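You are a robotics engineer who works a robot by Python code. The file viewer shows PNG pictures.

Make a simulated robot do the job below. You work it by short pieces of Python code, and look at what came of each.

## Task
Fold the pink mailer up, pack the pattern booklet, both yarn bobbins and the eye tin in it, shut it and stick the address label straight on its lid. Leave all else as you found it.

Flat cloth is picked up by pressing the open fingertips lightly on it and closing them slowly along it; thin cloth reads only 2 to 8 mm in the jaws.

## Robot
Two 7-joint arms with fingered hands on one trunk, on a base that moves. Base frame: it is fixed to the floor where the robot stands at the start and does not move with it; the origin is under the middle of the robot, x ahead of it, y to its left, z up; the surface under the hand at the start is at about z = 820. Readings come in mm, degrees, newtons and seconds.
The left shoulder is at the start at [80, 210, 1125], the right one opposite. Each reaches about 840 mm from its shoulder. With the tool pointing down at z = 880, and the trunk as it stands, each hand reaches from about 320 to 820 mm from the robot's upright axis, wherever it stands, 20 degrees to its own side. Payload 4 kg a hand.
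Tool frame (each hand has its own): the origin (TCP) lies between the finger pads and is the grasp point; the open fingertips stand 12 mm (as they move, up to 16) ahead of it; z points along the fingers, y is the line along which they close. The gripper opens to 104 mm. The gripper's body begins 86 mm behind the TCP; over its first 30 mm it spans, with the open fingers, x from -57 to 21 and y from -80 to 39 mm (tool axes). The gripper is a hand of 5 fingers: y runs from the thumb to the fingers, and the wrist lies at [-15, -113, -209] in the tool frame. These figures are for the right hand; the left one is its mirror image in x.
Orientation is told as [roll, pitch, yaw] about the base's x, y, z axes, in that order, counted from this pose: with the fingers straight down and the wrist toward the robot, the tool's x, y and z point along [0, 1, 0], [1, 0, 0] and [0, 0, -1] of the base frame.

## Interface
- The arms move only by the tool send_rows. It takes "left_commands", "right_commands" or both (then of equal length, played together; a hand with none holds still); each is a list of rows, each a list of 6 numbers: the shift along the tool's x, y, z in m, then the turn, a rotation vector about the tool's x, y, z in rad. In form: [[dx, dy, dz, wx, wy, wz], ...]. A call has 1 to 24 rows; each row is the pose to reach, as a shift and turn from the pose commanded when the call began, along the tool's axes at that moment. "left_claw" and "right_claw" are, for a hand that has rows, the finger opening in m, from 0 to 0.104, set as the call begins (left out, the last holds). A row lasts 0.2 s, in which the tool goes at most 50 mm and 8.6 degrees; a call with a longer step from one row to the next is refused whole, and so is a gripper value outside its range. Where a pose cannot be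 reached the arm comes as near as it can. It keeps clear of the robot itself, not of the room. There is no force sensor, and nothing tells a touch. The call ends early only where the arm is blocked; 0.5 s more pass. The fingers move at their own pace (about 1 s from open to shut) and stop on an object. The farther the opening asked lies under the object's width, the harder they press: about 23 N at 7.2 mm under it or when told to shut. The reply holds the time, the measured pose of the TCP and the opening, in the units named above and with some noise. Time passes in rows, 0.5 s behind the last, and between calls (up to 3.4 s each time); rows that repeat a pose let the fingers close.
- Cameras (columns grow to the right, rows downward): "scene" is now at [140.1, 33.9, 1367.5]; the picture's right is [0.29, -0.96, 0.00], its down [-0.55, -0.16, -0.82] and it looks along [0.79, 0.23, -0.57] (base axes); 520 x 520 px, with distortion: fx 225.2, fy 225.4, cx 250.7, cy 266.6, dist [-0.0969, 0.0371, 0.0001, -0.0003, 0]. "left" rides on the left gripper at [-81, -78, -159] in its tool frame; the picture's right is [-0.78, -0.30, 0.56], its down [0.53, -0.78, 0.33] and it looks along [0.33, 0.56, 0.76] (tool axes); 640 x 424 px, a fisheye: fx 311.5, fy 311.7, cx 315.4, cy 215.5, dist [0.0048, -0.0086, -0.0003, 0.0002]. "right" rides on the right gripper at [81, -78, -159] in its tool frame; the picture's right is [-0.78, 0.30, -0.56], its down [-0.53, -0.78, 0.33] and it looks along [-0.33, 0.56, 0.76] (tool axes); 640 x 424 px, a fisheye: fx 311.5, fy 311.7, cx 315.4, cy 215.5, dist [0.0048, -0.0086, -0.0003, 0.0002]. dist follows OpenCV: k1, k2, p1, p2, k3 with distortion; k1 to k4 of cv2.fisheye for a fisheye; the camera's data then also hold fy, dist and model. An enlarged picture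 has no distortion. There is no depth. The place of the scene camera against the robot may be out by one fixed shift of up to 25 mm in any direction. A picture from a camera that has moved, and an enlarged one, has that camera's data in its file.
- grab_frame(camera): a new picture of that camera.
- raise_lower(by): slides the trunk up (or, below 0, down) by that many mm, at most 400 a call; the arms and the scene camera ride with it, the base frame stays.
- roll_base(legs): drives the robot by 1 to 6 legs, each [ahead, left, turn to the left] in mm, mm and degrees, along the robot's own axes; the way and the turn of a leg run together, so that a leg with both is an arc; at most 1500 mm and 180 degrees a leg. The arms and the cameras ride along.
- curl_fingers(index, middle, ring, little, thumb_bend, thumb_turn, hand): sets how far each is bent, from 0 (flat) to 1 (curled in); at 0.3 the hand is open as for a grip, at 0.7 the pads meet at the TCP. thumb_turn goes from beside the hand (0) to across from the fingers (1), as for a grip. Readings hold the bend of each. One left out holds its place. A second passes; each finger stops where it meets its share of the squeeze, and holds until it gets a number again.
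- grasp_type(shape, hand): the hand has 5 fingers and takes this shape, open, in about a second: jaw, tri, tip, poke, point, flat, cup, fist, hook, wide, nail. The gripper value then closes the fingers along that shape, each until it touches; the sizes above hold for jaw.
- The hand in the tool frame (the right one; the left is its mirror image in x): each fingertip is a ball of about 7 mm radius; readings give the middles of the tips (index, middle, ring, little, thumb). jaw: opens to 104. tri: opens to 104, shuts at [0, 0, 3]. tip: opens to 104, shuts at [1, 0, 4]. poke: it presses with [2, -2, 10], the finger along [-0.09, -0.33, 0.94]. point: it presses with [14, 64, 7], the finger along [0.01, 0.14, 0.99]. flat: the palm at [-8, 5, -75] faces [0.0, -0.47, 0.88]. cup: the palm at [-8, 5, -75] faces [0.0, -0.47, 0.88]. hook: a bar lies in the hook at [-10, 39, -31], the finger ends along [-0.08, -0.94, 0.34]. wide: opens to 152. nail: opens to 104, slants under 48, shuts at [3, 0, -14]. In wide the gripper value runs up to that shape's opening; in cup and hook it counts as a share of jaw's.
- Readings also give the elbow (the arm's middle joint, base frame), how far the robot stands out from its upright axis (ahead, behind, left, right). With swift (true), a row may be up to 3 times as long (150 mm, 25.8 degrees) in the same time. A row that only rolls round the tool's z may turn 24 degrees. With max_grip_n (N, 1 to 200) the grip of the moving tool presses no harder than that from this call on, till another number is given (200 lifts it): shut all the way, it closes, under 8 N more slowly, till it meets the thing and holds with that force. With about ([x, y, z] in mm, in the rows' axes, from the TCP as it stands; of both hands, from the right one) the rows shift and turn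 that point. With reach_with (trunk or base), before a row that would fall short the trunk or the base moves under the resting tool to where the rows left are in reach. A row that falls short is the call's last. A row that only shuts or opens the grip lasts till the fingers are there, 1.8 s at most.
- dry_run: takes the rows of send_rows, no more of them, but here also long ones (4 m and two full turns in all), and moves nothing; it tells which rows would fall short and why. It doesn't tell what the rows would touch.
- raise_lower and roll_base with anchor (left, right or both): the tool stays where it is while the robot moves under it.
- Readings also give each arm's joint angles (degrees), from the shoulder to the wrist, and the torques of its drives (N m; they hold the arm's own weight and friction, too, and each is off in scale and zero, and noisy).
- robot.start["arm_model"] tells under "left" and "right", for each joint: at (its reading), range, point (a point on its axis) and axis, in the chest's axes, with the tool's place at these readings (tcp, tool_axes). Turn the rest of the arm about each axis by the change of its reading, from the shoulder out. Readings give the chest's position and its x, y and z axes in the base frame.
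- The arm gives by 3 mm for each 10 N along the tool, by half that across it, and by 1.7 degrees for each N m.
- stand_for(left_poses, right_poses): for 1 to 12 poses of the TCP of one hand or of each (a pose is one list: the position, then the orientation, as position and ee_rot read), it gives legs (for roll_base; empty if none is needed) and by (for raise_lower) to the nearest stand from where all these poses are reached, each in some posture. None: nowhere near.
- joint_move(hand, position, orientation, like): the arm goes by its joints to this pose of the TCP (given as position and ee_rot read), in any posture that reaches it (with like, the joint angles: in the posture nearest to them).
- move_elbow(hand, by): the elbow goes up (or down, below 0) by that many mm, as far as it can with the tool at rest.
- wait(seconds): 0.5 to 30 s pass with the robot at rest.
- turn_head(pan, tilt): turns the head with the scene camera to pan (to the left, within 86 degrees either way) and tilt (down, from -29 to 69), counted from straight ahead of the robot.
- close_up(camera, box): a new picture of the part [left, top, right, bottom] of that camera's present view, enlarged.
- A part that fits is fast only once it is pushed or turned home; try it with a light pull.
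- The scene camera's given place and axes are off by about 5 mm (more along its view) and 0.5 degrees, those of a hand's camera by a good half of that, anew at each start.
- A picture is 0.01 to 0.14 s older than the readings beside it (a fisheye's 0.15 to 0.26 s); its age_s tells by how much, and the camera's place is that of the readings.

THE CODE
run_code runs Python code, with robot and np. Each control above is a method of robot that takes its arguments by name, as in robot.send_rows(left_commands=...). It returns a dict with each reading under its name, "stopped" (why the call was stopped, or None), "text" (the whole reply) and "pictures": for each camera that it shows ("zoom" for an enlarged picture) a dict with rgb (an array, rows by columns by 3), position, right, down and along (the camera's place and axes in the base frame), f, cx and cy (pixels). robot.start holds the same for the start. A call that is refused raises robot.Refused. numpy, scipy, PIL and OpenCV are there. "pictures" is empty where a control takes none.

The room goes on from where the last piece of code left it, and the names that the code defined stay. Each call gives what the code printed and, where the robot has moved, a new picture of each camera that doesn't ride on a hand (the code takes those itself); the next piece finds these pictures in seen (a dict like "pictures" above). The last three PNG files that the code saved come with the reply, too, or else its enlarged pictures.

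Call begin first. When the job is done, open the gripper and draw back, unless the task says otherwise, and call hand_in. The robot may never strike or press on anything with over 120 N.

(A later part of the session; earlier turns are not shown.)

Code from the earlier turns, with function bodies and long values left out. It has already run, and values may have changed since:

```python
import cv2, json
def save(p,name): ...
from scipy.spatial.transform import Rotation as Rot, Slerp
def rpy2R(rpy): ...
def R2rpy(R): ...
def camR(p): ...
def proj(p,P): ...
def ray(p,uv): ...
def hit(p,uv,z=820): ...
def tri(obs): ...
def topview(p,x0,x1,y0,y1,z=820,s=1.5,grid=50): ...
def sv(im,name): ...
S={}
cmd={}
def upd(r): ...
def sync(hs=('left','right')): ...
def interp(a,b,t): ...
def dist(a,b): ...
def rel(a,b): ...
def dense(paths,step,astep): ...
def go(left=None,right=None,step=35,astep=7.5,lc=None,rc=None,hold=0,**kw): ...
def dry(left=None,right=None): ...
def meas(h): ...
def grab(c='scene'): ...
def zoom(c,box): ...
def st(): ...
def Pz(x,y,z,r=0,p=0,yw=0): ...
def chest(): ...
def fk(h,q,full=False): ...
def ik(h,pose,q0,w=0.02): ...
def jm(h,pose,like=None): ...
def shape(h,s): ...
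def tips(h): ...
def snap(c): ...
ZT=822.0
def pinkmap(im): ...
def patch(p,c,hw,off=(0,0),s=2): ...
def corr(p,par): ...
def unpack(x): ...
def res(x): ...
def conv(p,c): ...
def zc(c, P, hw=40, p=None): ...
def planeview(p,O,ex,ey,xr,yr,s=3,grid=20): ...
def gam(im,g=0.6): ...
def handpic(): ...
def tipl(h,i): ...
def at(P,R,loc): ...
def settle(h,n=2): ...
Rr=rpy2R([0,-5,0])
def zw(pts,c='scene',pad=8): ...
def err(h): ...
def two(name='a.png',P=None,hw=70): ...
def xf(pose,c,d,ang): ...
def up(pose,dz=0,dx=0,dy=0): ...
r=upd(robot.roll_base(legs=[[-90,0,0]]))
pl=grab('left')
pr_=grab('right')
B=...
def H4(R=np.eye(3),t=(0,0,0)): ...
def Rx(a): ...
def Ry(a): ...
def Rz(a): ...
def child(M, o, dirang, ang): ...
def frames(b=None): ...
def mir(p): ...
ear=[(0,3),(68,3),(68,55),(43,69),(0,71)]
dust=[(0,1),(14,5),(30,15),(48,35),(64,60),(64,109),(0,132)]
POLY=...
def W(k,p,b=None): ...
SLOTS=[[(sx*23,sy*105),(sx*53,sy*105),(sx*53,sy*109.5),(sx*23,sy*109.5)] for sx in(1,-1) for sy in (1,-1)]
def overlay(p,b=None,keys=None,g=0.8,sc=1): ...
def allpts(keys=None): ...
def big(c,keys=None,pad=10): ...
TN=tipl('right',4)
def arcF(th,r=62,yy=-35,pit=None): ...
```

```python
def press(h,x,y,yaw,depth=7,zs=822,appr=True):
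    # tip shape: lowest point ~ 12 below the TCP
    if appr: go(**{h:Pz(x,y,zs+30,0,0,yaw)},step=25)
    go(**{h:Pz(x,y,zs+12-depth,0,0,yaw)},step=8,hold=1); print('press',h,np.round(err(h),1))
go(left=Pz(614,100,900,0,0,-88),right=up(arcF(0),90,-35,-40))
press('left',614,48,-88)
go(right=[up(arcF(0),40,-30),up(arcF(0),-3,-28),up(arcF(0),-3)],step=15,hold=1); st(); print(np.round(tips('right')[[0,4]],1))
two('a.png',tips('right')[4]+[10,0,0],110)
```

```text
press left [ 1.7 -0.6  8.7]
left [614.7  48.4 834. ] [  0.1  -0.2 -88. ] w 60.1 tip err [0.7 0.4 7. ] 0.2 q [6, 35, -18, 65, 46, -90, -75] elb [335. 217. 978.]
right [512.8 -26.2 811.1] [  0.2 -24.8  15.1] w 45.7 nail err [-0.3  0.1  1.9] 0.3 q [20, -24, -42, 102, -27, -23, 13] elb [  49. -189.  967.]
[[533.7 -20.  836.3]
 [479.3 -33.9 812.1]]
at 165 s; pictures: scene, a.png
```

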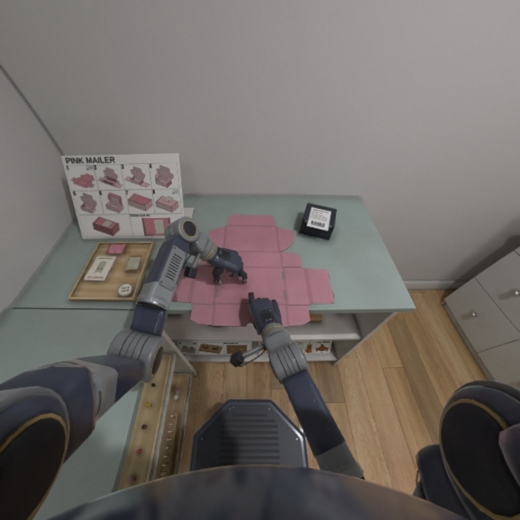

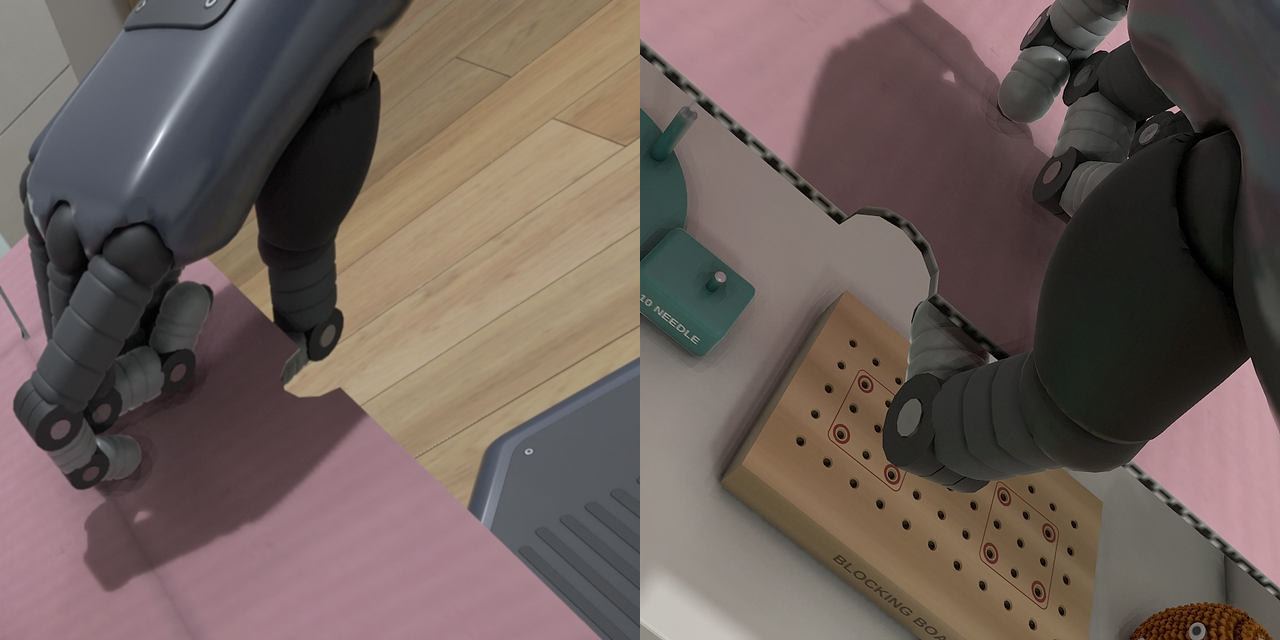

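```python
go(right=arcF(0,yy=-42),step=8)
go(right=[arcF(t,r=np.interp(t,[0,40],[62,56]),yy=-42) for t in np.arange(6,96,6)],step=10); st()
B['F']=90
z=big('scene',['base','F','eFL','eFR','Bk']); a=overlay(z); l=overlay(grab('left'))
go(right=[arcF(t,r=56,yy=-42) for t in (80,70,60,50,40)],step=12)
z2=big('scene',['base','F','eFL','eFR','Bk']); pl=grab('left'); l2=overlay(pl)
sv(np.hstack([a,overlay(z2)]),'a.png'); sv(np.hstack([l,l2]),'b.png')
```

```text
left [616.4  46.2 834.3] [  0.5  -0.2 -87.9] w 60.2 tip err [ 2.4 -1.8  7.3] 0.5 q [6, 35, -18, 65, 46, -89, -75] elb [341. 217. 981.]
right [563.8 -33.4 865.2] [ 0.2 -7.5 15.3] w 45.8 nail err [-1.4  0.8 -0.7] 0.4 q [17, 10, -51, 104, -7, -68, 21] elb [ 213. -251.  937.]
at 172 s; pictures: scene, a.png, b.png
```

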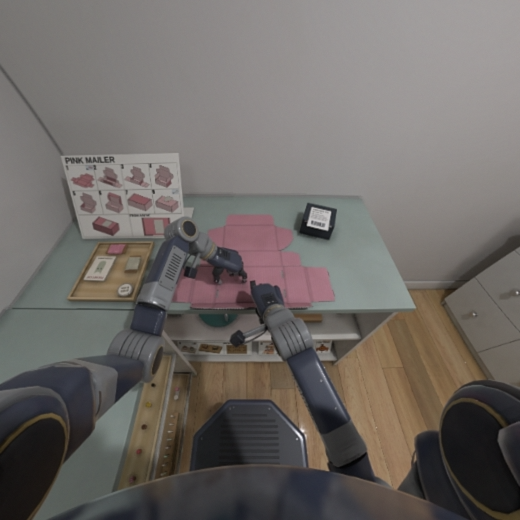

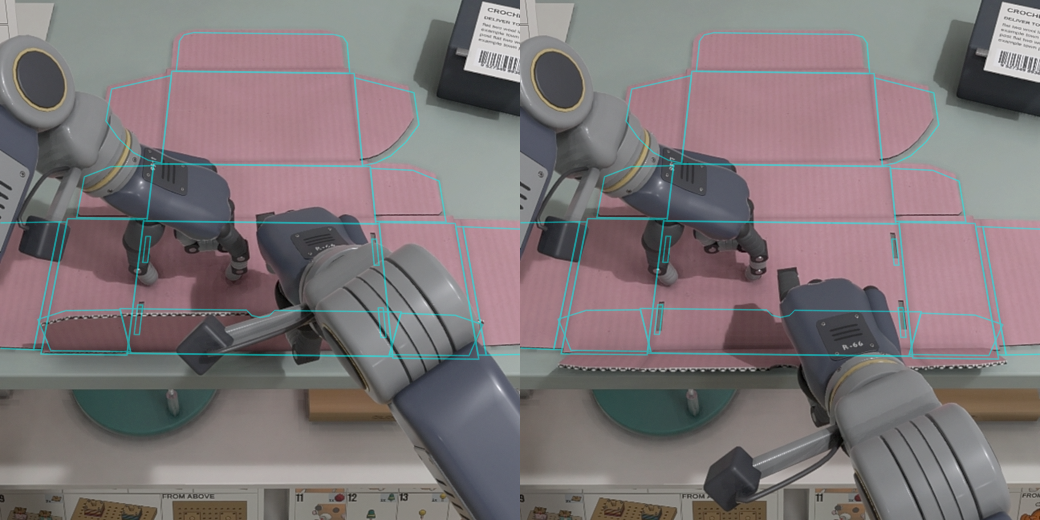

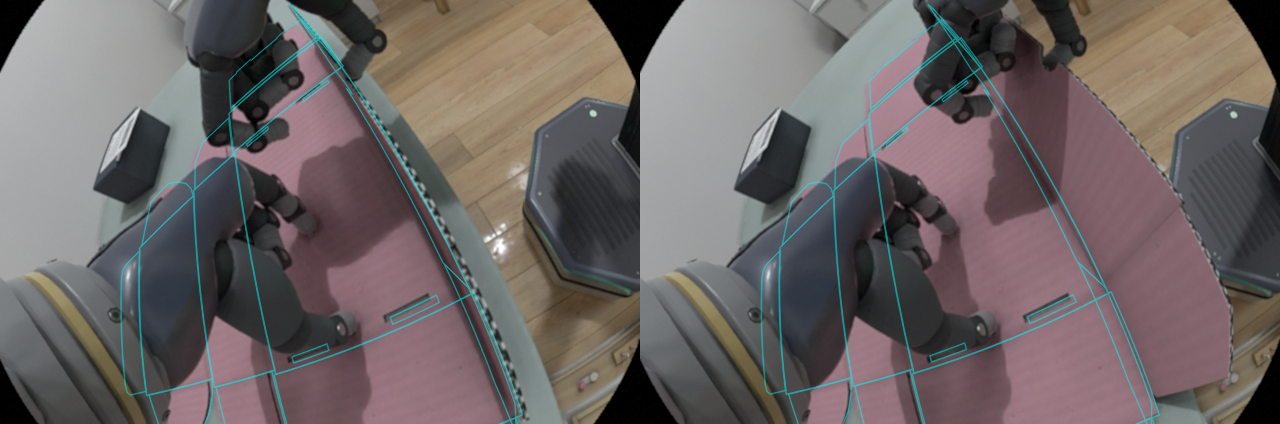

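```python
def prot(im,p,key,panel,pt,angs,sc=1,col=(255,255,0),b=None):
    im=np.ascontiguousarray(im)
    for a in angs:
        bb=dict(b or B); bb[key]=a; uv=(proj(p,W(panel,pt,bb))+0.5)*sc-0.5
        u=tuple(np.round(np.clip(uv,-5000,5000)).astype(int).tolist()); cv2.circle(im,u,2,col,-1); cv2.putText(im,str(int(a)),(u[0]+4,u[1]-3),0,0.35,col,1,cv2.LINE_AA)
    return im
go(right=arcF(15,r=60,yy=-42),step=12,hold=1)
B['x']=615.5;B['y']=-14;B['F']=45
pl=grab('left'); im=overlay(pl,sc=2); prot(im,pl,'F','F',(73,-110.3),range(0,121,10),2); prot(im,pl,'F','F',(73,-11),range(0,121,10),2); sv(im,'a.png')
upd(robot.wait(seconds=8))
pl=grab('left'); im=overlay(pl,sc=2); prot(im,pl,'F','F',(73,-110.3),range(0,121,10),2); prot(im,pl,'F','F',(73,-11),range(0,121,10),2); sv(im,'b.png')
```

```text
at 181 s; pictures: scene, a.png, b.png
```

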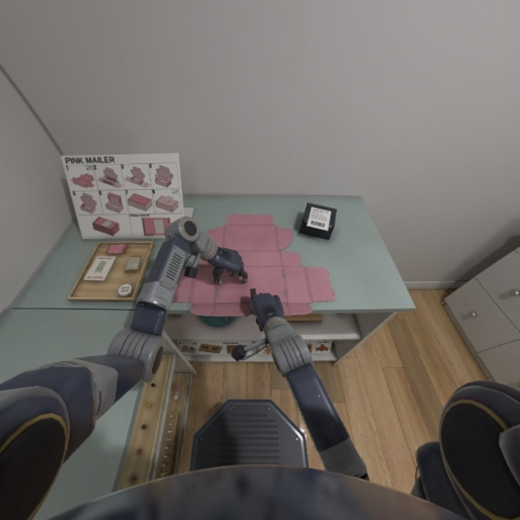

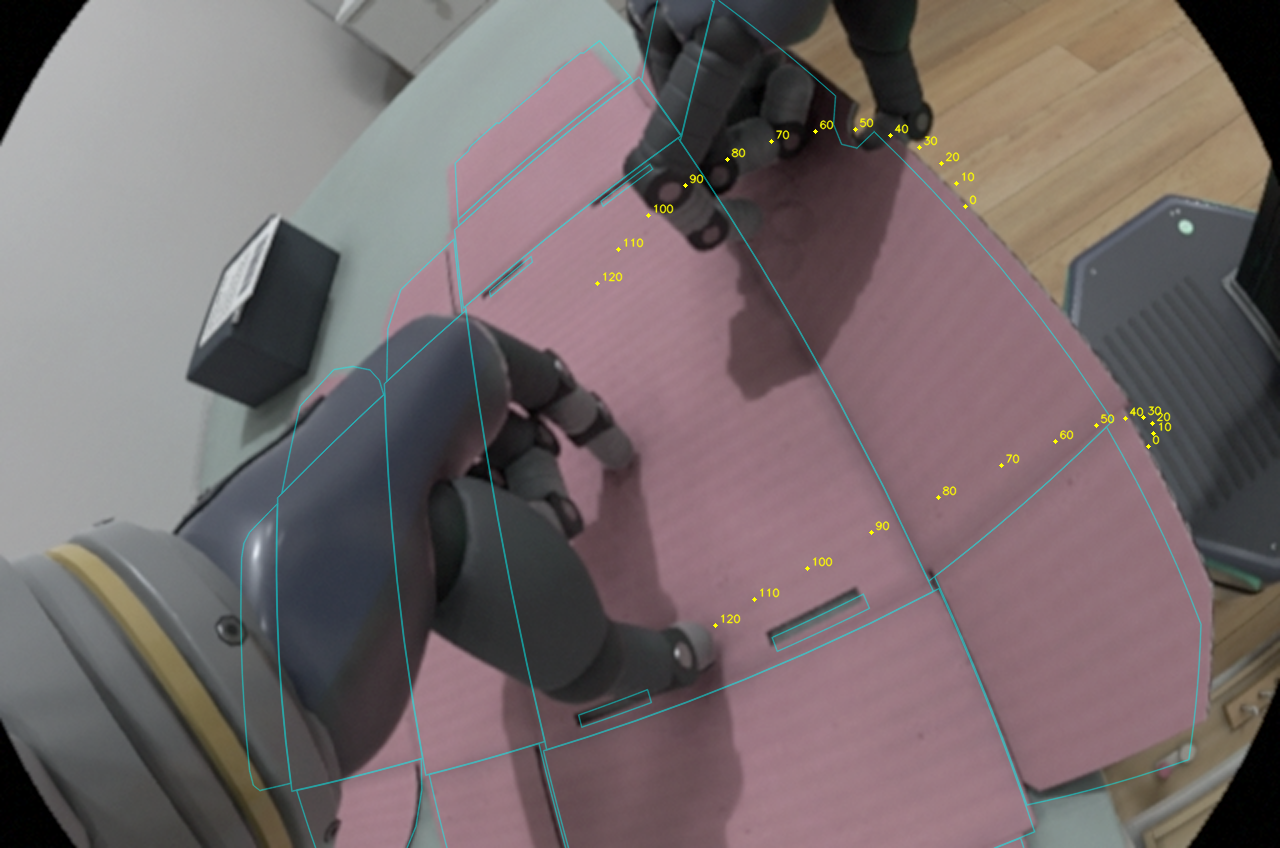

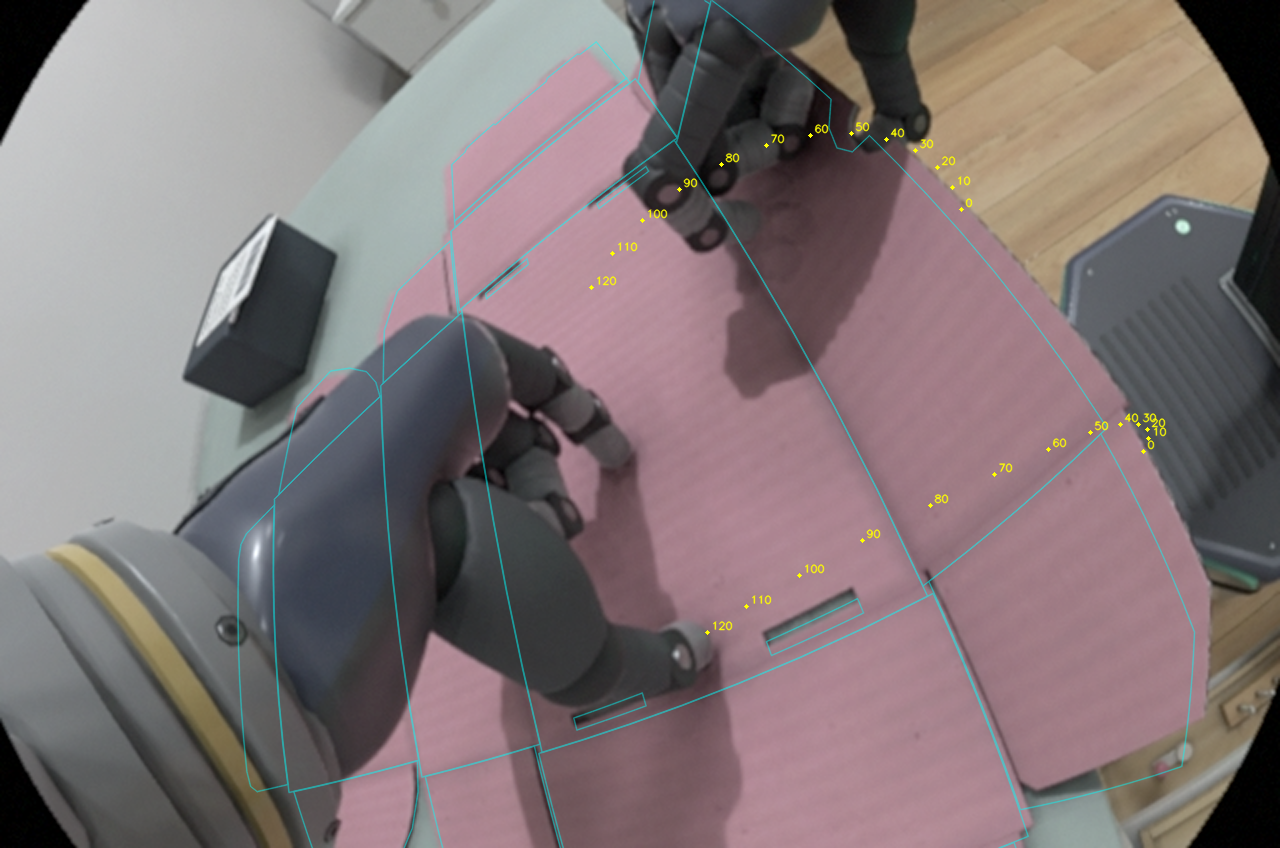

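```python
go(right=[arcF(t,r=np.interp(t,[0,40],[62,54]),yy=-42) for t in np.arange(20,111,6)],step=10); st()
B['F']=110
pl=grab('left'); im=overlay(pl,sc=2); prot(im,pl,'F','F',(73,-110.3),range(0,141,10),2); prot(im,pl,'F','F',(73,-11),range(0,141,10),2); sv(im,'a.png')
go(right=[arcF(95,r=58,yy=-42),arcF(80,r=66,yy=-42),arcF(75,r=100,yy=-42),up(arcF(75,r=100,yy=-42),30,-20,-60)],step=12,hold=1)
B['F']=70
pl=grab('left'); im=overlay(pl,sc=2); prot(im,pl,'F','F',(73,-110.3),range(0,141,10),2); prot(im,pl,'F','F',(73,-11),range(0,141,10),2); sv(im,'b.png')
```

```text
left [616.5  48.3 833.7] [  0.3  -0.1 -87.8] w 59.8 tip err [2.5 0.3 6.7] 0.4 q [6, 35, -18, 65, 46, -90, -75] elb [338. 218. 979.]
right [584.9 -34.1 861.8] [-0.1 -2.5 15. ] w 44.7 nail err [-0.7  0.5  1.3] 0.1 q [16, 20, -54, 98, 0, -74, 26] elb [ 265. -266.  950.]
at 188 s; pictures: scene, a.png, b.png
```

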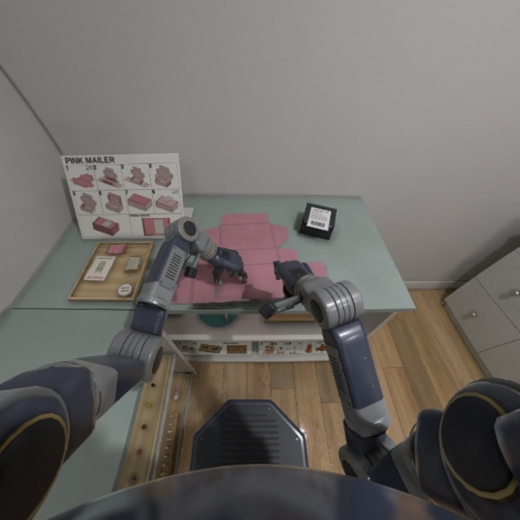

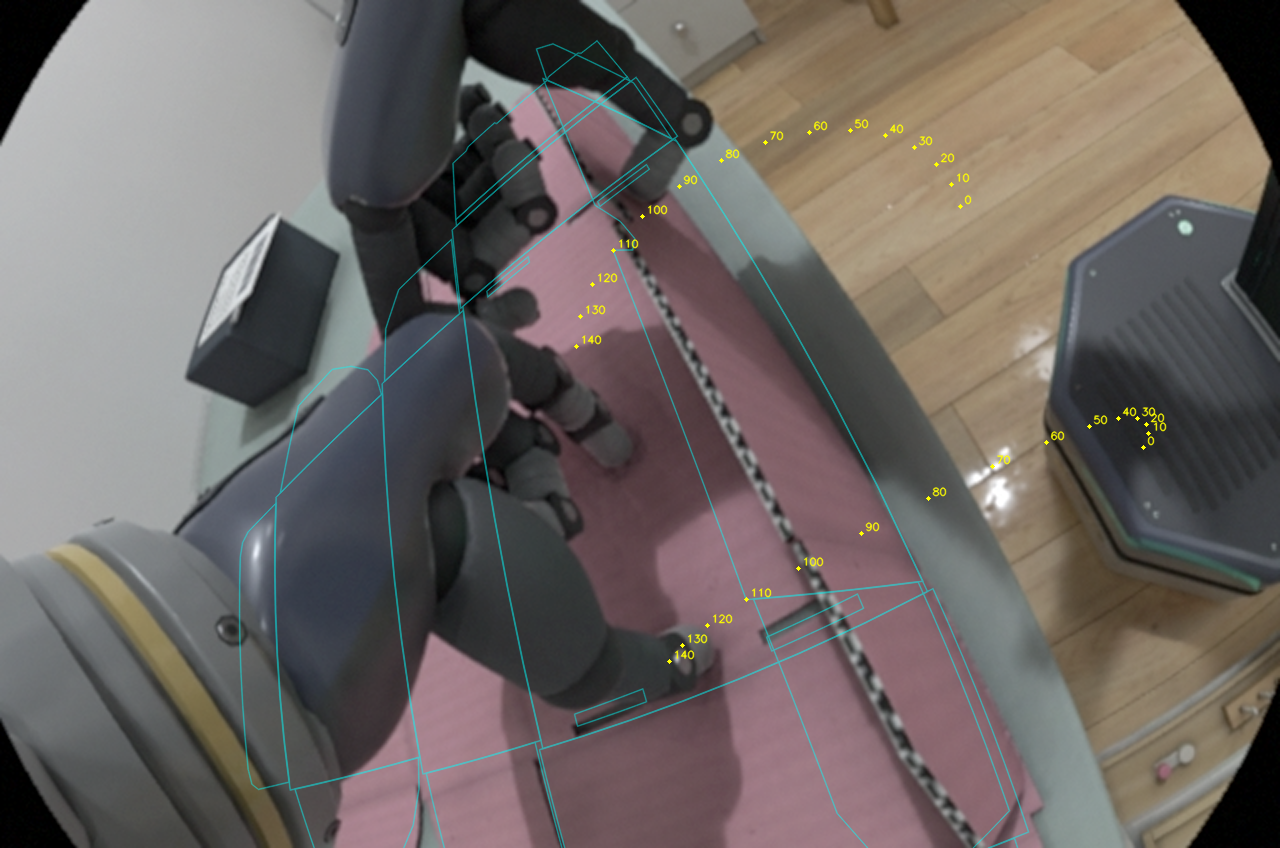

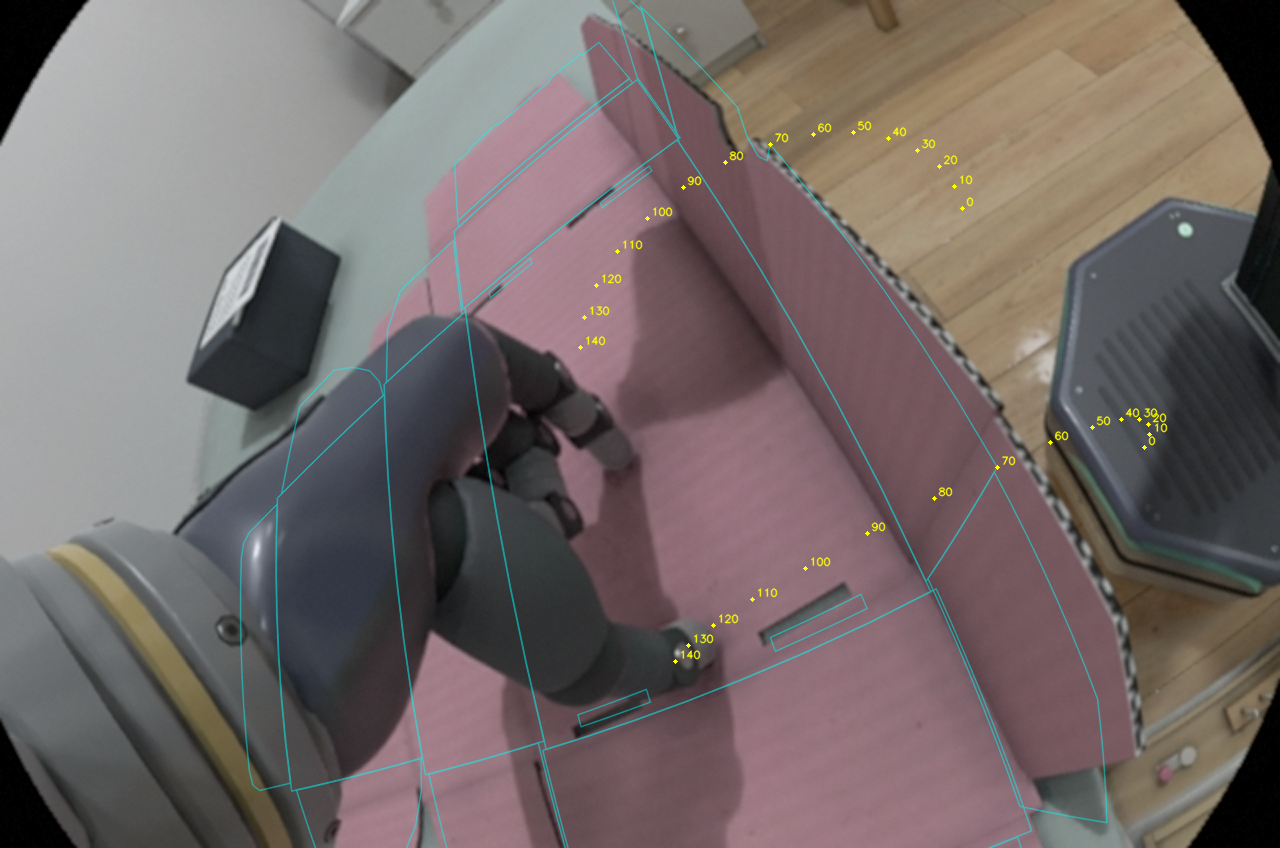

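```python
import math,time
def Rx(a): c,s=math.cos(math.radians(a)),math.sin(math.radians(a)); return np.array([[1,0,0],[0,c,-s],[0,s,c]])
def Ry(a): c,s=math.cos(math.radians(a)),math.sin(math.radians(a)); return np.array([[c,0,s],[0,1,0],[-s,0,c]])
def Rz(a): c,s=math.cos(math.radians(a)),math.sin(math.radians(a)); return np.array([[c,-s,0],[s,c,0],[0,0,1]])
from scipy.ndimage import distance_transform_edt, map_coordinates
from scipy.optimize import minimize
def samples():
    out={}
    for k,pl in list(POLY.items())+[('slot',None)]:
        polys=[pl] if pl else SLOTS; L=[]
        for q in polys:
            q=np.array(q,float)
            for i in range(len(q)):
                a,b=q[i],q[(i+1)%len(q)]; d=np.linalg.norm(b-a)
                if d<8: continue
                hinge=(k not in('base','slot') and a[0]==0 and b[0]==0)
                if k=='base': continue
                if k in('F','Bk','lid') and a[1]==b[1] and abs(a[1])>100: continue
                if k in('Bk','lid','sL','sR','aL','aR') and a[0]==b[0] and a[0]>0: continue
                n=max(1,int(d/(4 if k=='slot' else 7)))
                for t in (np.arange(n)+.5)/n: L.append(np.r_[a+(b-a)*t,0,(b-a)/d,0,0.5 if hinge else 1.])
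        out[k]=np.array(L)
    return {k:v for k,v in out.items() if len(v)}
SM=samples()
def mpts(b):
    M=frames(b); P=[];D=[]
    for k,v in SM.items():
        m=M['base' if k=='slot' else k]; P.append(v[:,:3]@m[:3,:3].T+m[:3,3]); D.append(v[:,3:6]@m[:3,:3].T)
    return np.vstack(P),np.vstack(D)
SW=np.concatenate([v[:,6] for v in SM.values()]); SK=np.concatenate([[k]*len(v) for k,v in SM.items()])
from matplotlib.path import Path as MP
```

```text
Traceback (most recent call last):
  File "code32", line 32, in <module>
    from matplotlib.path import Path as MP
ModuleNotFoundError: No module named 'matplotlib'
at 188 s; pictures: none, as the robot has not moved
```

```python
def inpoly(q,pl):
    pl=np.array(pl,float); x,y=q[:,0],q[:,1]; ins=np.zeros(len(q),bool)
    for i in range(len(pl)):
        a,b=pl[i],pl[i-1]
        if a[1]==b[1]: continue
        ins^=((a[1]>y)!=(b[1]>y))&(x<(b[0]-a[0])*(y-a[1])/(b[1]-a[1])+a[0])
    return ins
def visible(P,o,b):
    M=frames(b); vis=np.ones(len(P),bool); L=np.linalg.norm(P-o,axis=1)
    for k,pl in POLY.items():
        m=M[k]; ol=(o-m[:3,3])@m[:3,:3]; Pl=(P-m[:3,3])@m[:3,:3]
        den=ol[2]-Pl[:,2]; t=ol[2]/np.where(abs(den)<1e-6,1e-6,den)
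        ok=(t>0)&((1-t)*L>3.0)&(abs(Pl[:,2])>1.5)
        vis&=~(ok&inpoly(ol[:2]+t[:,None]*(Pl[:,:2]-ol[:2]),pl))
    return vis
def prep(p):
    im=cv2.GaussianBlur(p['rgb'],(0,0),1.0); f=im.astype(np.float32)
    pk=((f[...,0]-f[...,1])/(f.sum(-1)+20)*3>0.17)&((f[...,2]-f[...,1])>-2)
    L=np.log(f+15); gx=cv2.Sobel(L,cv2.CV_32F,1,0)/8; gy=cv2.Sobel(L,cv2.CV_32F,0,1)/8
    g2=gx**2+gy**2; ci=g2.argmax(-1)[...,None]; gx=np.take_along_axis(gx,ci,-1)[...,0]; gy=np.take_along_axis(gy,ci,-1)[...,0]
    E=cv2.Canny((gx*2000).astype(np.int16),(gy*2000).astype(np.int16),22,45,L2gradient=True)>0
    E&=cv2.dilate(pk.astype(np.uint8),np.ones((5,5)))>0
    ang=(np.arctan2(gy,gx)+np.pi/2)%np.pi; DT=[]
    for i in range(12):
        d=np.abs((ang-i*np.pi/12+np.pi/2)%np.pi-np.pi/2); DT.append(distance_transform_edt(~(E&(d<0.3))).astype(np.float32))
    return dict(p=p,DT=np.array(DT),E=E)
def cost(b,V,tr):
    P,D=mpts(b); c=0
    for v in V:
        p=v['p']; s_=v['vis']; uv=proj(p,P[s_]); d=proj(p,P[s_]+D[s_])-uv
        bi=np.round((np.arctan2(d[:,1],d[:,0])%np.pi)/(np.pi/12))%12
        e=map_coordinates(v['DT'],[bi,uv[:,1],uv[:,0]],order=1,mode='constant',cval=99)
        e=e*np.linalg.norm(P[s_]-p['position'],axis=1)/p['f']
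        c-=(SW[s_]*np.exp(-(e/tr)**2)*np.minimum(1,np.linalg.norm(d,axis=1)/0.8)).sum()
    return c
def setvis(b,V):
    P,_=mpts(b)
    for v in V: v['vis']=visible(P,np.array(v['p']['position']),b)&(((P-v['p']['position'])@v['p']['along'])>20)
def fit(ps,keys=('x','y','yaw'),scan=None,trs=(8,3,1.5),quiet=False):
    V=[prep(p) for p in ps]; b=dict(B); keys=list(keys); scan=scan or {}
    sc_={k:(1 if k in('x','y','z') else 0.4 if k in('yaw','roll','pitch') else 1) for k in keys+list(scan)}
    def loc(ks,tr):
        if not ks: return
        setvis(b,V); x0=np.array([b[k] for k in ks]); s_=np.array([sc_[k] for k in ks])
        r=minimize(lambda x:cost({**b,**dict(zip(ks,x0+x*s_))},V,tr),np.zeros(len(ks)),method='Nelder-Mead',options=dict(initial_simplex=np.vstack([np.zeros(len(ks)),np.eye(len(ks))*tr*0.7]),xatol=0.15,fatol=0.1,maxfev=120*len(ks)))
        b.update(dict(zip(ks,(x0+r.x*s_).tolist())))
    for tr in trs[:-1]: loc(keys,tr)
    for k,(lo,hi) in scan.items():
        best=[]
        for a in np.arange(lo,hi+.1,2.):
            bb={**b,k:a}; setvis(bb,V); best.append((cost(bb,V,2),a))
        b[k]=float(min(best)[1])
    loc(keys+list(scan),trs[-1])
    B.update(b)
    if not quiet: print({k:round(B[k],1) for k in keys+list(scan)})
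def views3(keys=None): return [big('scene',keys),grab('left'),grab('right')]
def show(ps,name='a.png'):
    a=overlay(ps[0]); H=848; a=cv2.resize(a,(int(a.shape[1]*H/a.shape[0]),H),interpolation=cv2.INTER_CUBIC) if a.shape[0]!=H else a
    sv(np.hstack([overlay(ps[0],sc=H/ps[0]['rgb'].shape[0])[:H],np.vstack([overlay(ps[1]),overlay(ps[2])])]),name)
B.update(x=622,y=-10,yaw=5,F=60)
t0=time.time(); ps=views3(); fit(ps,scan={'F':(40,90)}); print(time.time()-t0); show(ps)
```

```text
{'x': 627.0, 'y': -13.5, 'yaw': 4.4, 'F': 63.2}
5.238126039505005
at 188 s; pictures: a.png
```

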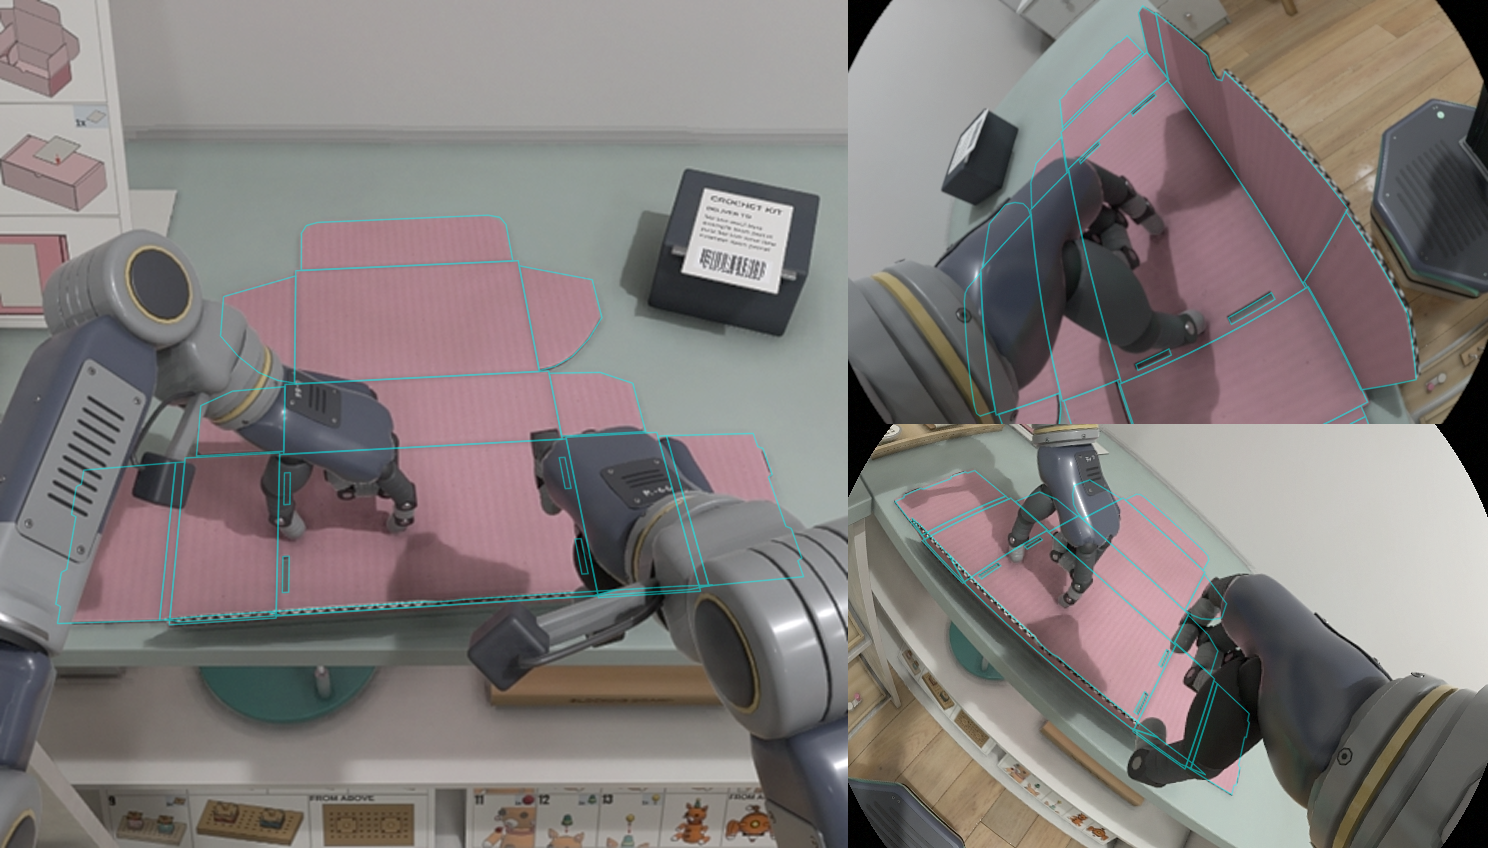

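```python
go(left=Pz(618,48,834-14,0,0,-88),step=4,hold=1); print(np.round(err('left'),1),S['left_joint torques'],S['left_grip_width'])
def arcF(th,r=56,Y=-24,pit=None):
    b=dict(B); b['F']=th
    P=W('F',(r,-Y,-8),b)
    pit=np.interp(th,[0,60,120],[-25,-15,0]) if pit is None else pit
    return at(P,rpy2R([0,pit,B['yaw']+2]),TN)
go(right=[arcF(56,r=105),arcF(54,r=60)],step=15)
go(right=[arcF(t,r=57) for t in np.arange(60,127,6)],step=8,hold=1); st()
B['F']=118
ps=views3(); fit(ps,scan={'F':(100,135)}); show(ps)
```

```text
[ 0.8 -1.8 14.9] [1.18, 3.0, -1.5, -2.76, -2.71, 1.39, -0.44] 58.6
left [619.8  47.1 833.9] [  0.4  -0.8 -87.5] w 60.5 tip err [ 1.8 -0.9 13.9] 1.0 q [6, 36, -17, 64, 47, -89, -76] elb [342. 219. 979.]
right [613.6 -38.1 856.3] [0.  0.2 6.5] w 45.9 nail err [-1.9  0.7 -0.2] 0.2 q [13, 29, -54, 89, 2, -76, 38] elb [ 306. -270.  968.]
{'x': 628.0, 'y': -14.4, 'yaw': 5.0, 'F': 127.0}
at 195 s; pictures: scene, a.png
```

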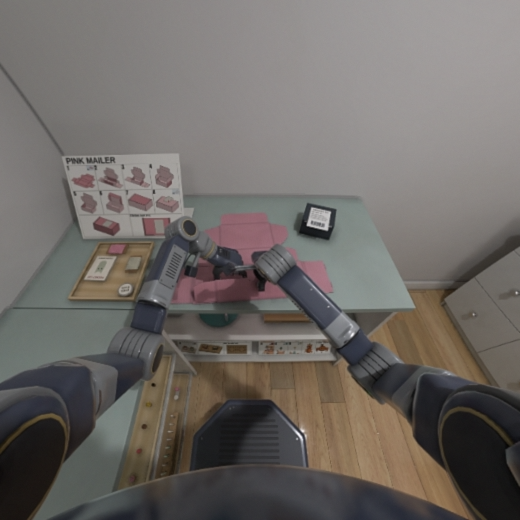

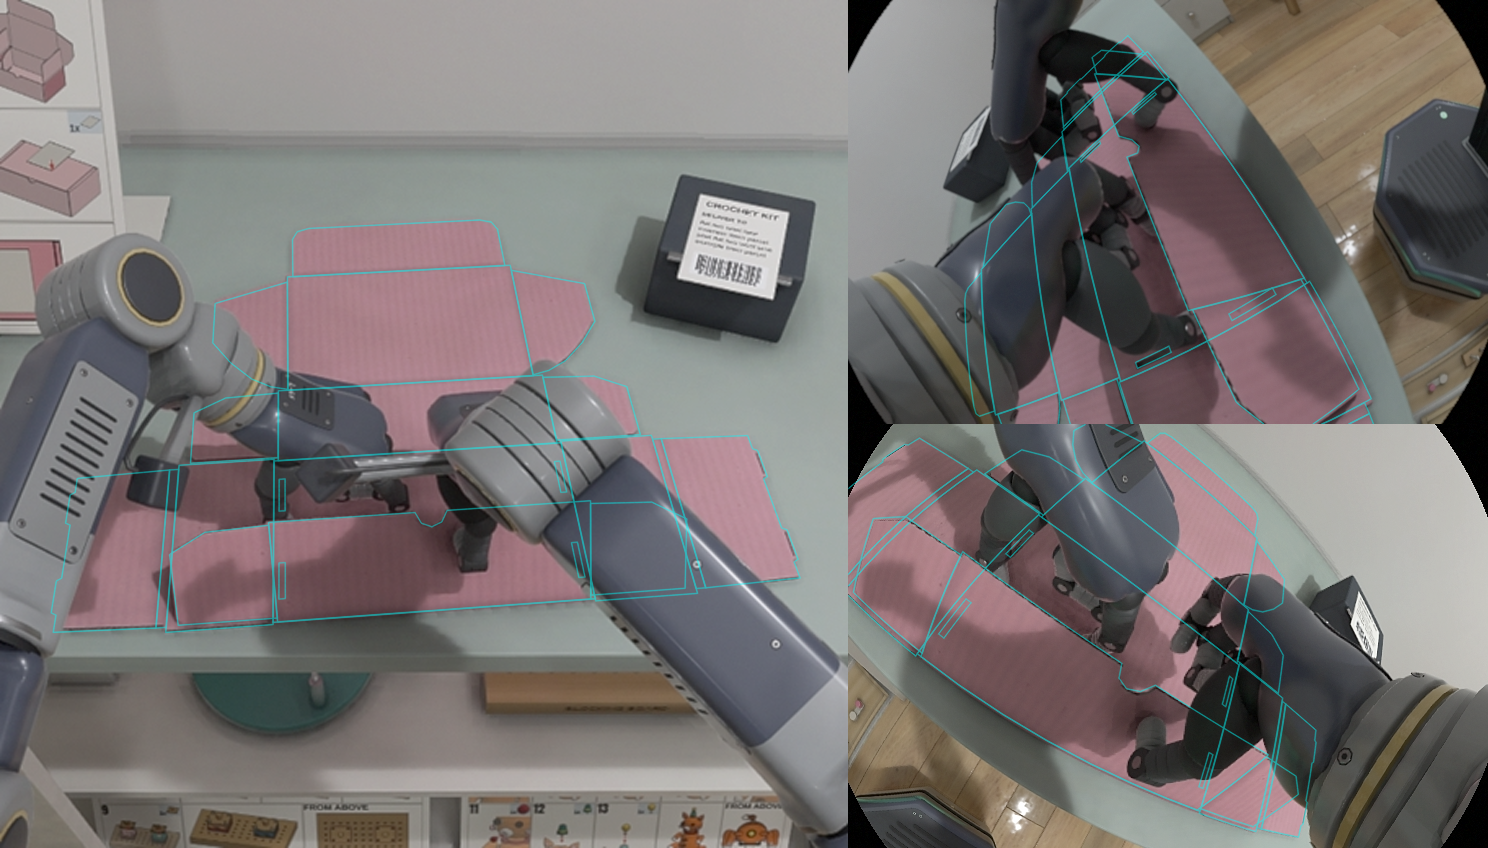

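```python
go(right=[arcF(t,r=57) for t in (116,106,96,86)]+[arcF(80,r=64),arcF(80,r=105),up(arcF(80,r=105),30,-20,-100)],step=14,hold=1)
B['F']=88
ps=views3(); fit(ps,scan={'F':(70,110)}); show(ps)
```

```text
{'x': 629.3, 'y': -12.9, 'yaw': 4.8, 'F': 85.0}
at 199 s; pictures: scene, a.png
```

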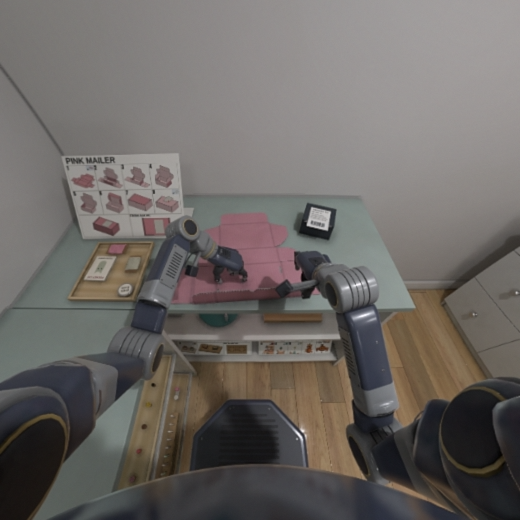

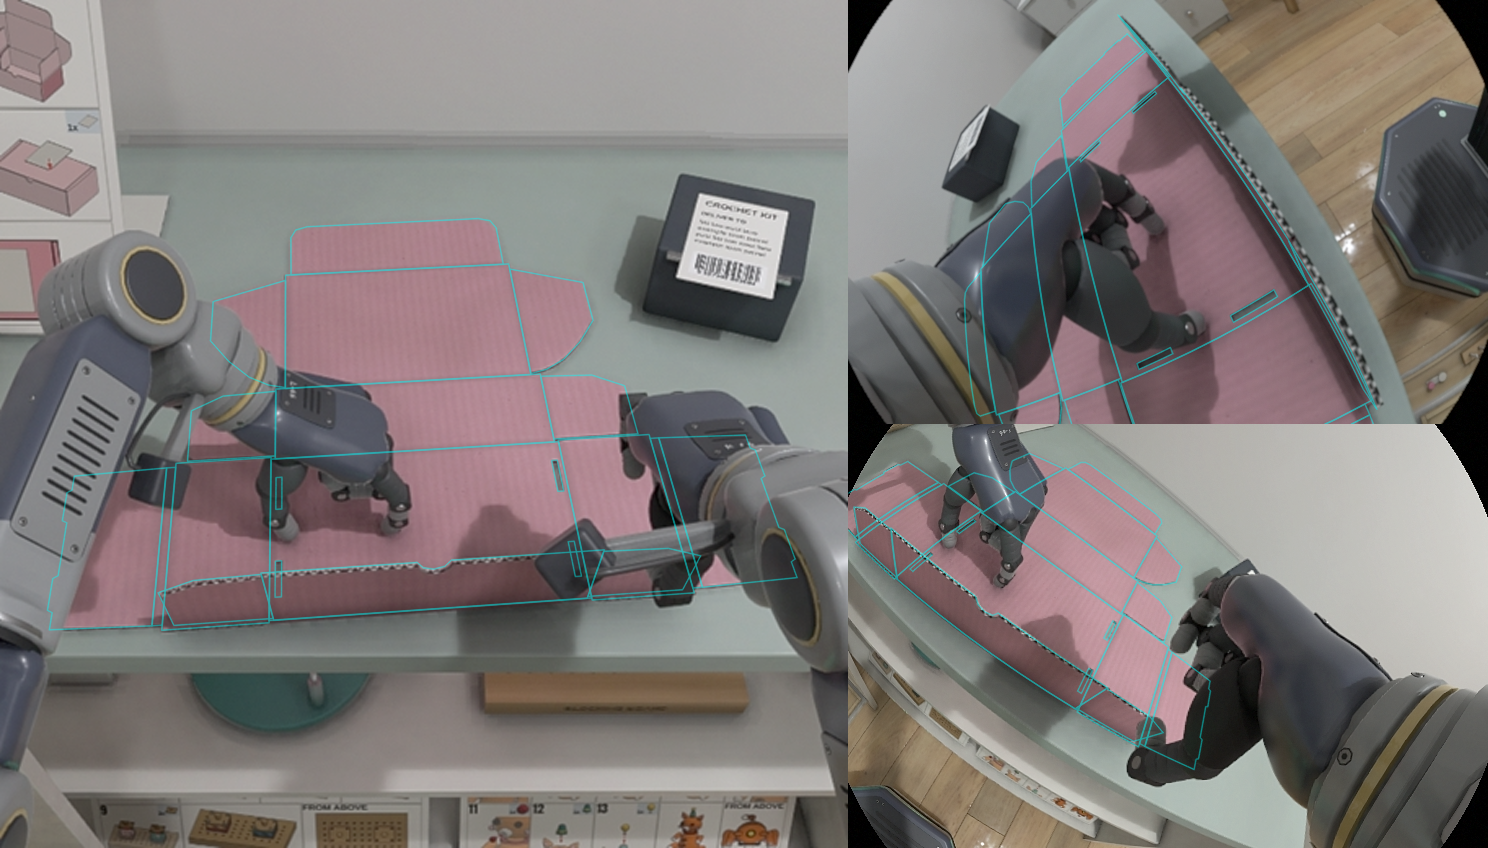

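```python
go(left=[up(meas('left'),-3)],step=5); go(left=[up(cmd['left'],110)],step=20)
go(left=Pz(520,300,1020,0,0,-30),right=Pz(520,-330,1020,0,0,30))
p=grab(); zA=zoom('scene',[40,170,250,340]); zB=zoom('scene',[230,170,440,340])
a=topview(zA,480,1120,-560,720,z=820,s=1.1); b=topview(zB,480,1120,-560,720,z=820,s=1.1)
a[:,int(740*1.1):]=b[:,int(740*1.1):]
sv(a,'a.png'); st()
```

```text
left [ 519.9  299.1 1019. ] [ -0.1   0.2 -30. ] w 61.0 tip err [-0.1 -0.9 -1. ] 0.2 q [49, 34, -17, 112, 48, -116, -31] elb [279. 313. 974.]
right [ 519.3 -331.2 1020.8] [ 0.   0.2 30.1] w 45.7 nail err [-0.7 -1.2  0.8] 0.2 q [64, 39, -35, 112, 57, -108, -24] elb [ 245. -390.  990.]
at 205 s; pictures: scene, a.png
```

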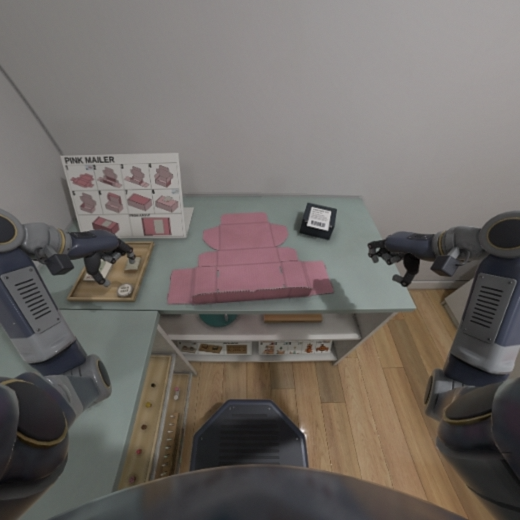

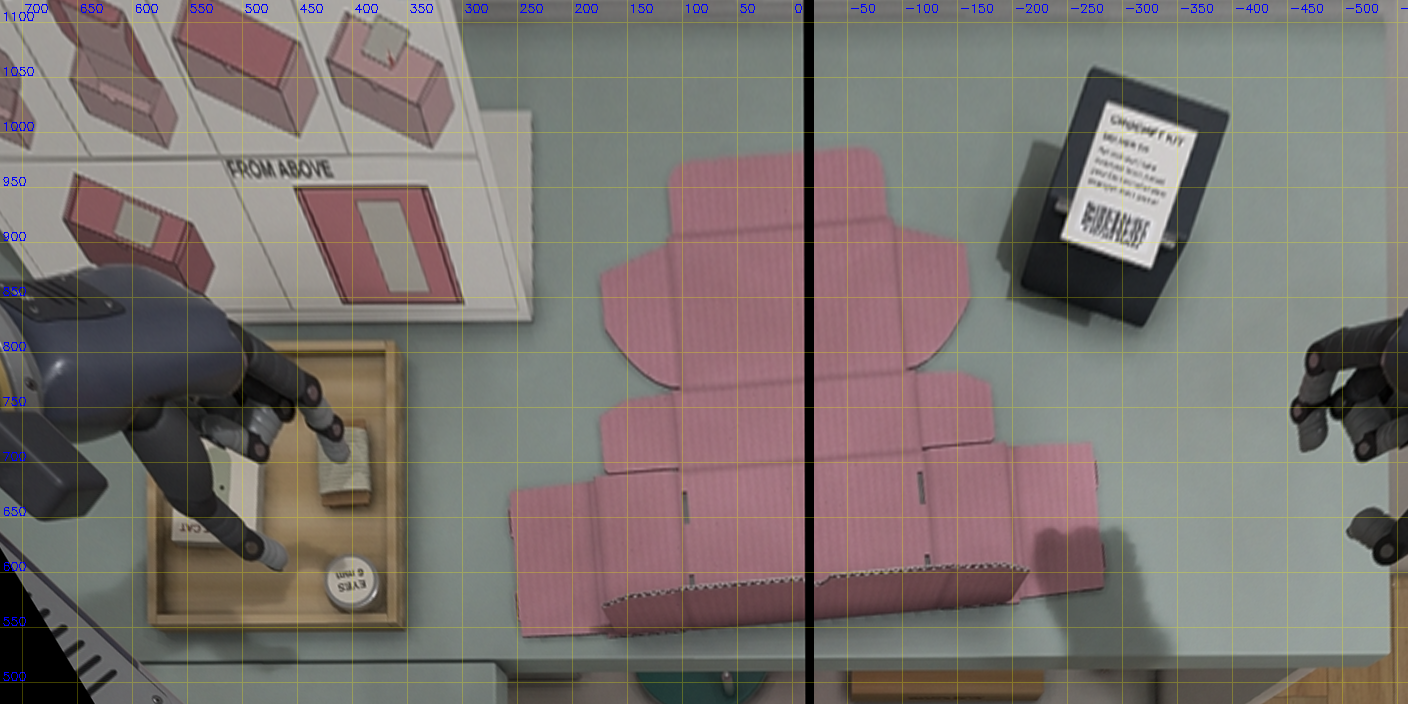

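```python
shape('left','jaw'); go(lc=50,hold=2)
def gripF(b=None,r=40,Y=0,dz=0):
    b=b or B
    return up((W('F',(r,-Y,0),b),Rz(b['yaw'])@rpy2R([0,-(90-b['F']),0])),dz)
g0=gripF()
bp=[{**B,'x':578,'y':58,'yaw':a} for a in (5,-20,-45,-70)]+[{**B,'x':590,'y':60,'yaw':-90}]
print(dry(left=[up(g0,90),g0]+[gripF(b,dz=6) for b in bp]))
go(left=[up(g0,100)]); go(left=[up(g0,40),g0],step=15,hold=1)
go(lc=0,hold=1,max_grip_n=20); st(); print(S['left_fingertips'])
sv(overlay(grab('left'),sc=1.5),'a.png')
```

```text
every row is in reach
left fingertips at the last pose, as now bent (base frame): [[564.0, 183.0, 866.0], [581.0, 185.0, 866.0], [597.0, 187.0, 870.0], [612.0, 189.0, 882.0], [561.0, 248.0, 861.0]]
left [554.4 -19.  863.6] [-0.  -4.8  4.8] w 0.0 jaw err [-0.3  0.1  2.8] 0.3 q [1, 18, -50, 98, -20, -85, 54] elb [258. 213. 944.]
right [ 520.5 -331.8 1020.6] [ 0.1  0.2 30.1] w 45.7 nail err [ 0.5 -1.8  0.6] 0.2 q [64, 39, -35, 112, 57, -108, -24] elb [ 245. -390.  990.]
[[-12.4, 2.4, 3.9], [9.7, 2.7, 4.0], [26.7, 2.0, -0.2], [43.4, 2.5, -12.1], [-3.1, -9.1, 2.1]]
at 215 s; pictures: scene, a.png
```

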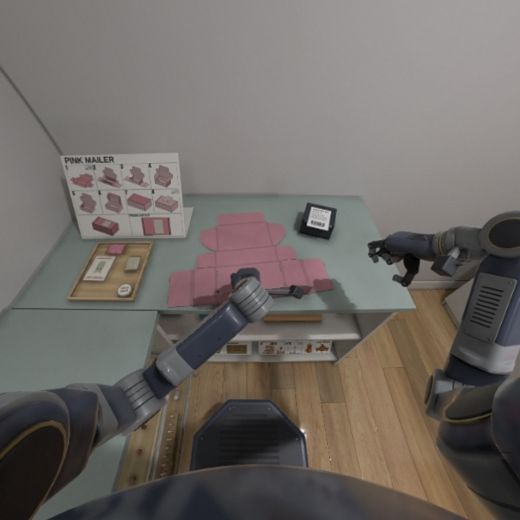

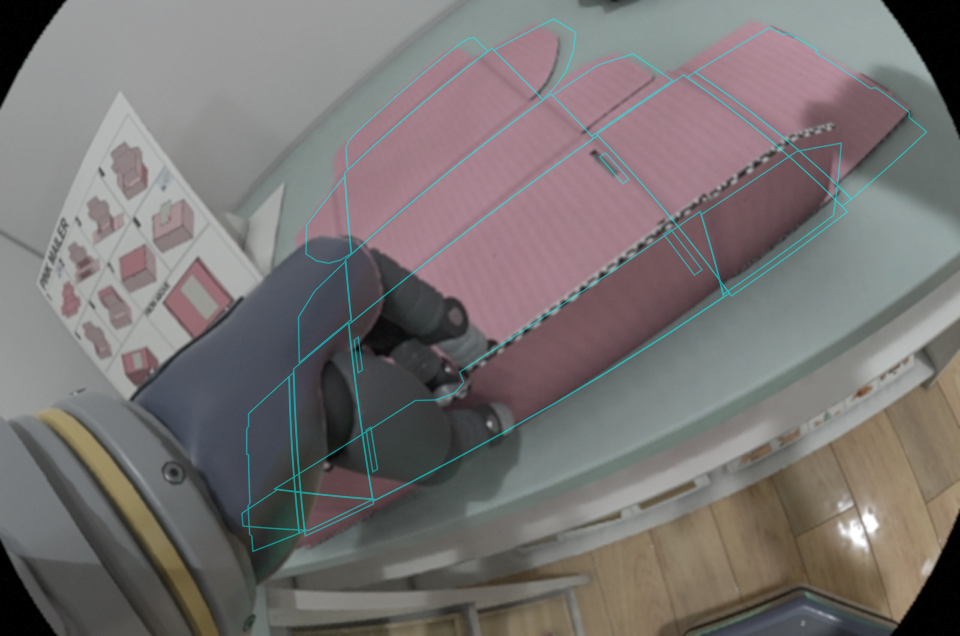

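```python
go(left=[up(g0,5),gripF(bp[0],dz=5),gripF({**bp[0],'yaw':-10},dz=5)],step=14,astep=3,hold=1); st()
B.update(x=578,y=58,yaw=-8)
ps=views3(); fit(ps,keys=('x','y','yaw'),trs=(15,6,3,2)); show(ps)
```

```text
left [504.1  69.9 867.4] [  0.1  -5.  -10. ] w 0.0 jaw err [-0.2 -1.1  1.6] 0.1 q [16, -10, -36, 119, -11, -69, 8] elb [115. 190. 942.]
right [ 520.4 -331.7 1020.7] [ 0.1  0.2 30.1] w 45.7 nail err [ 0.4 -1.7  0.7] 0.2 q [64, 39, -35, 112, 57, -108, -24] elb [ 245. -390.  990.]
{'x': 580.3, 'y': 77.6, 'yaw': 5.1}
at 218 s; pictures: scene, a.png
```

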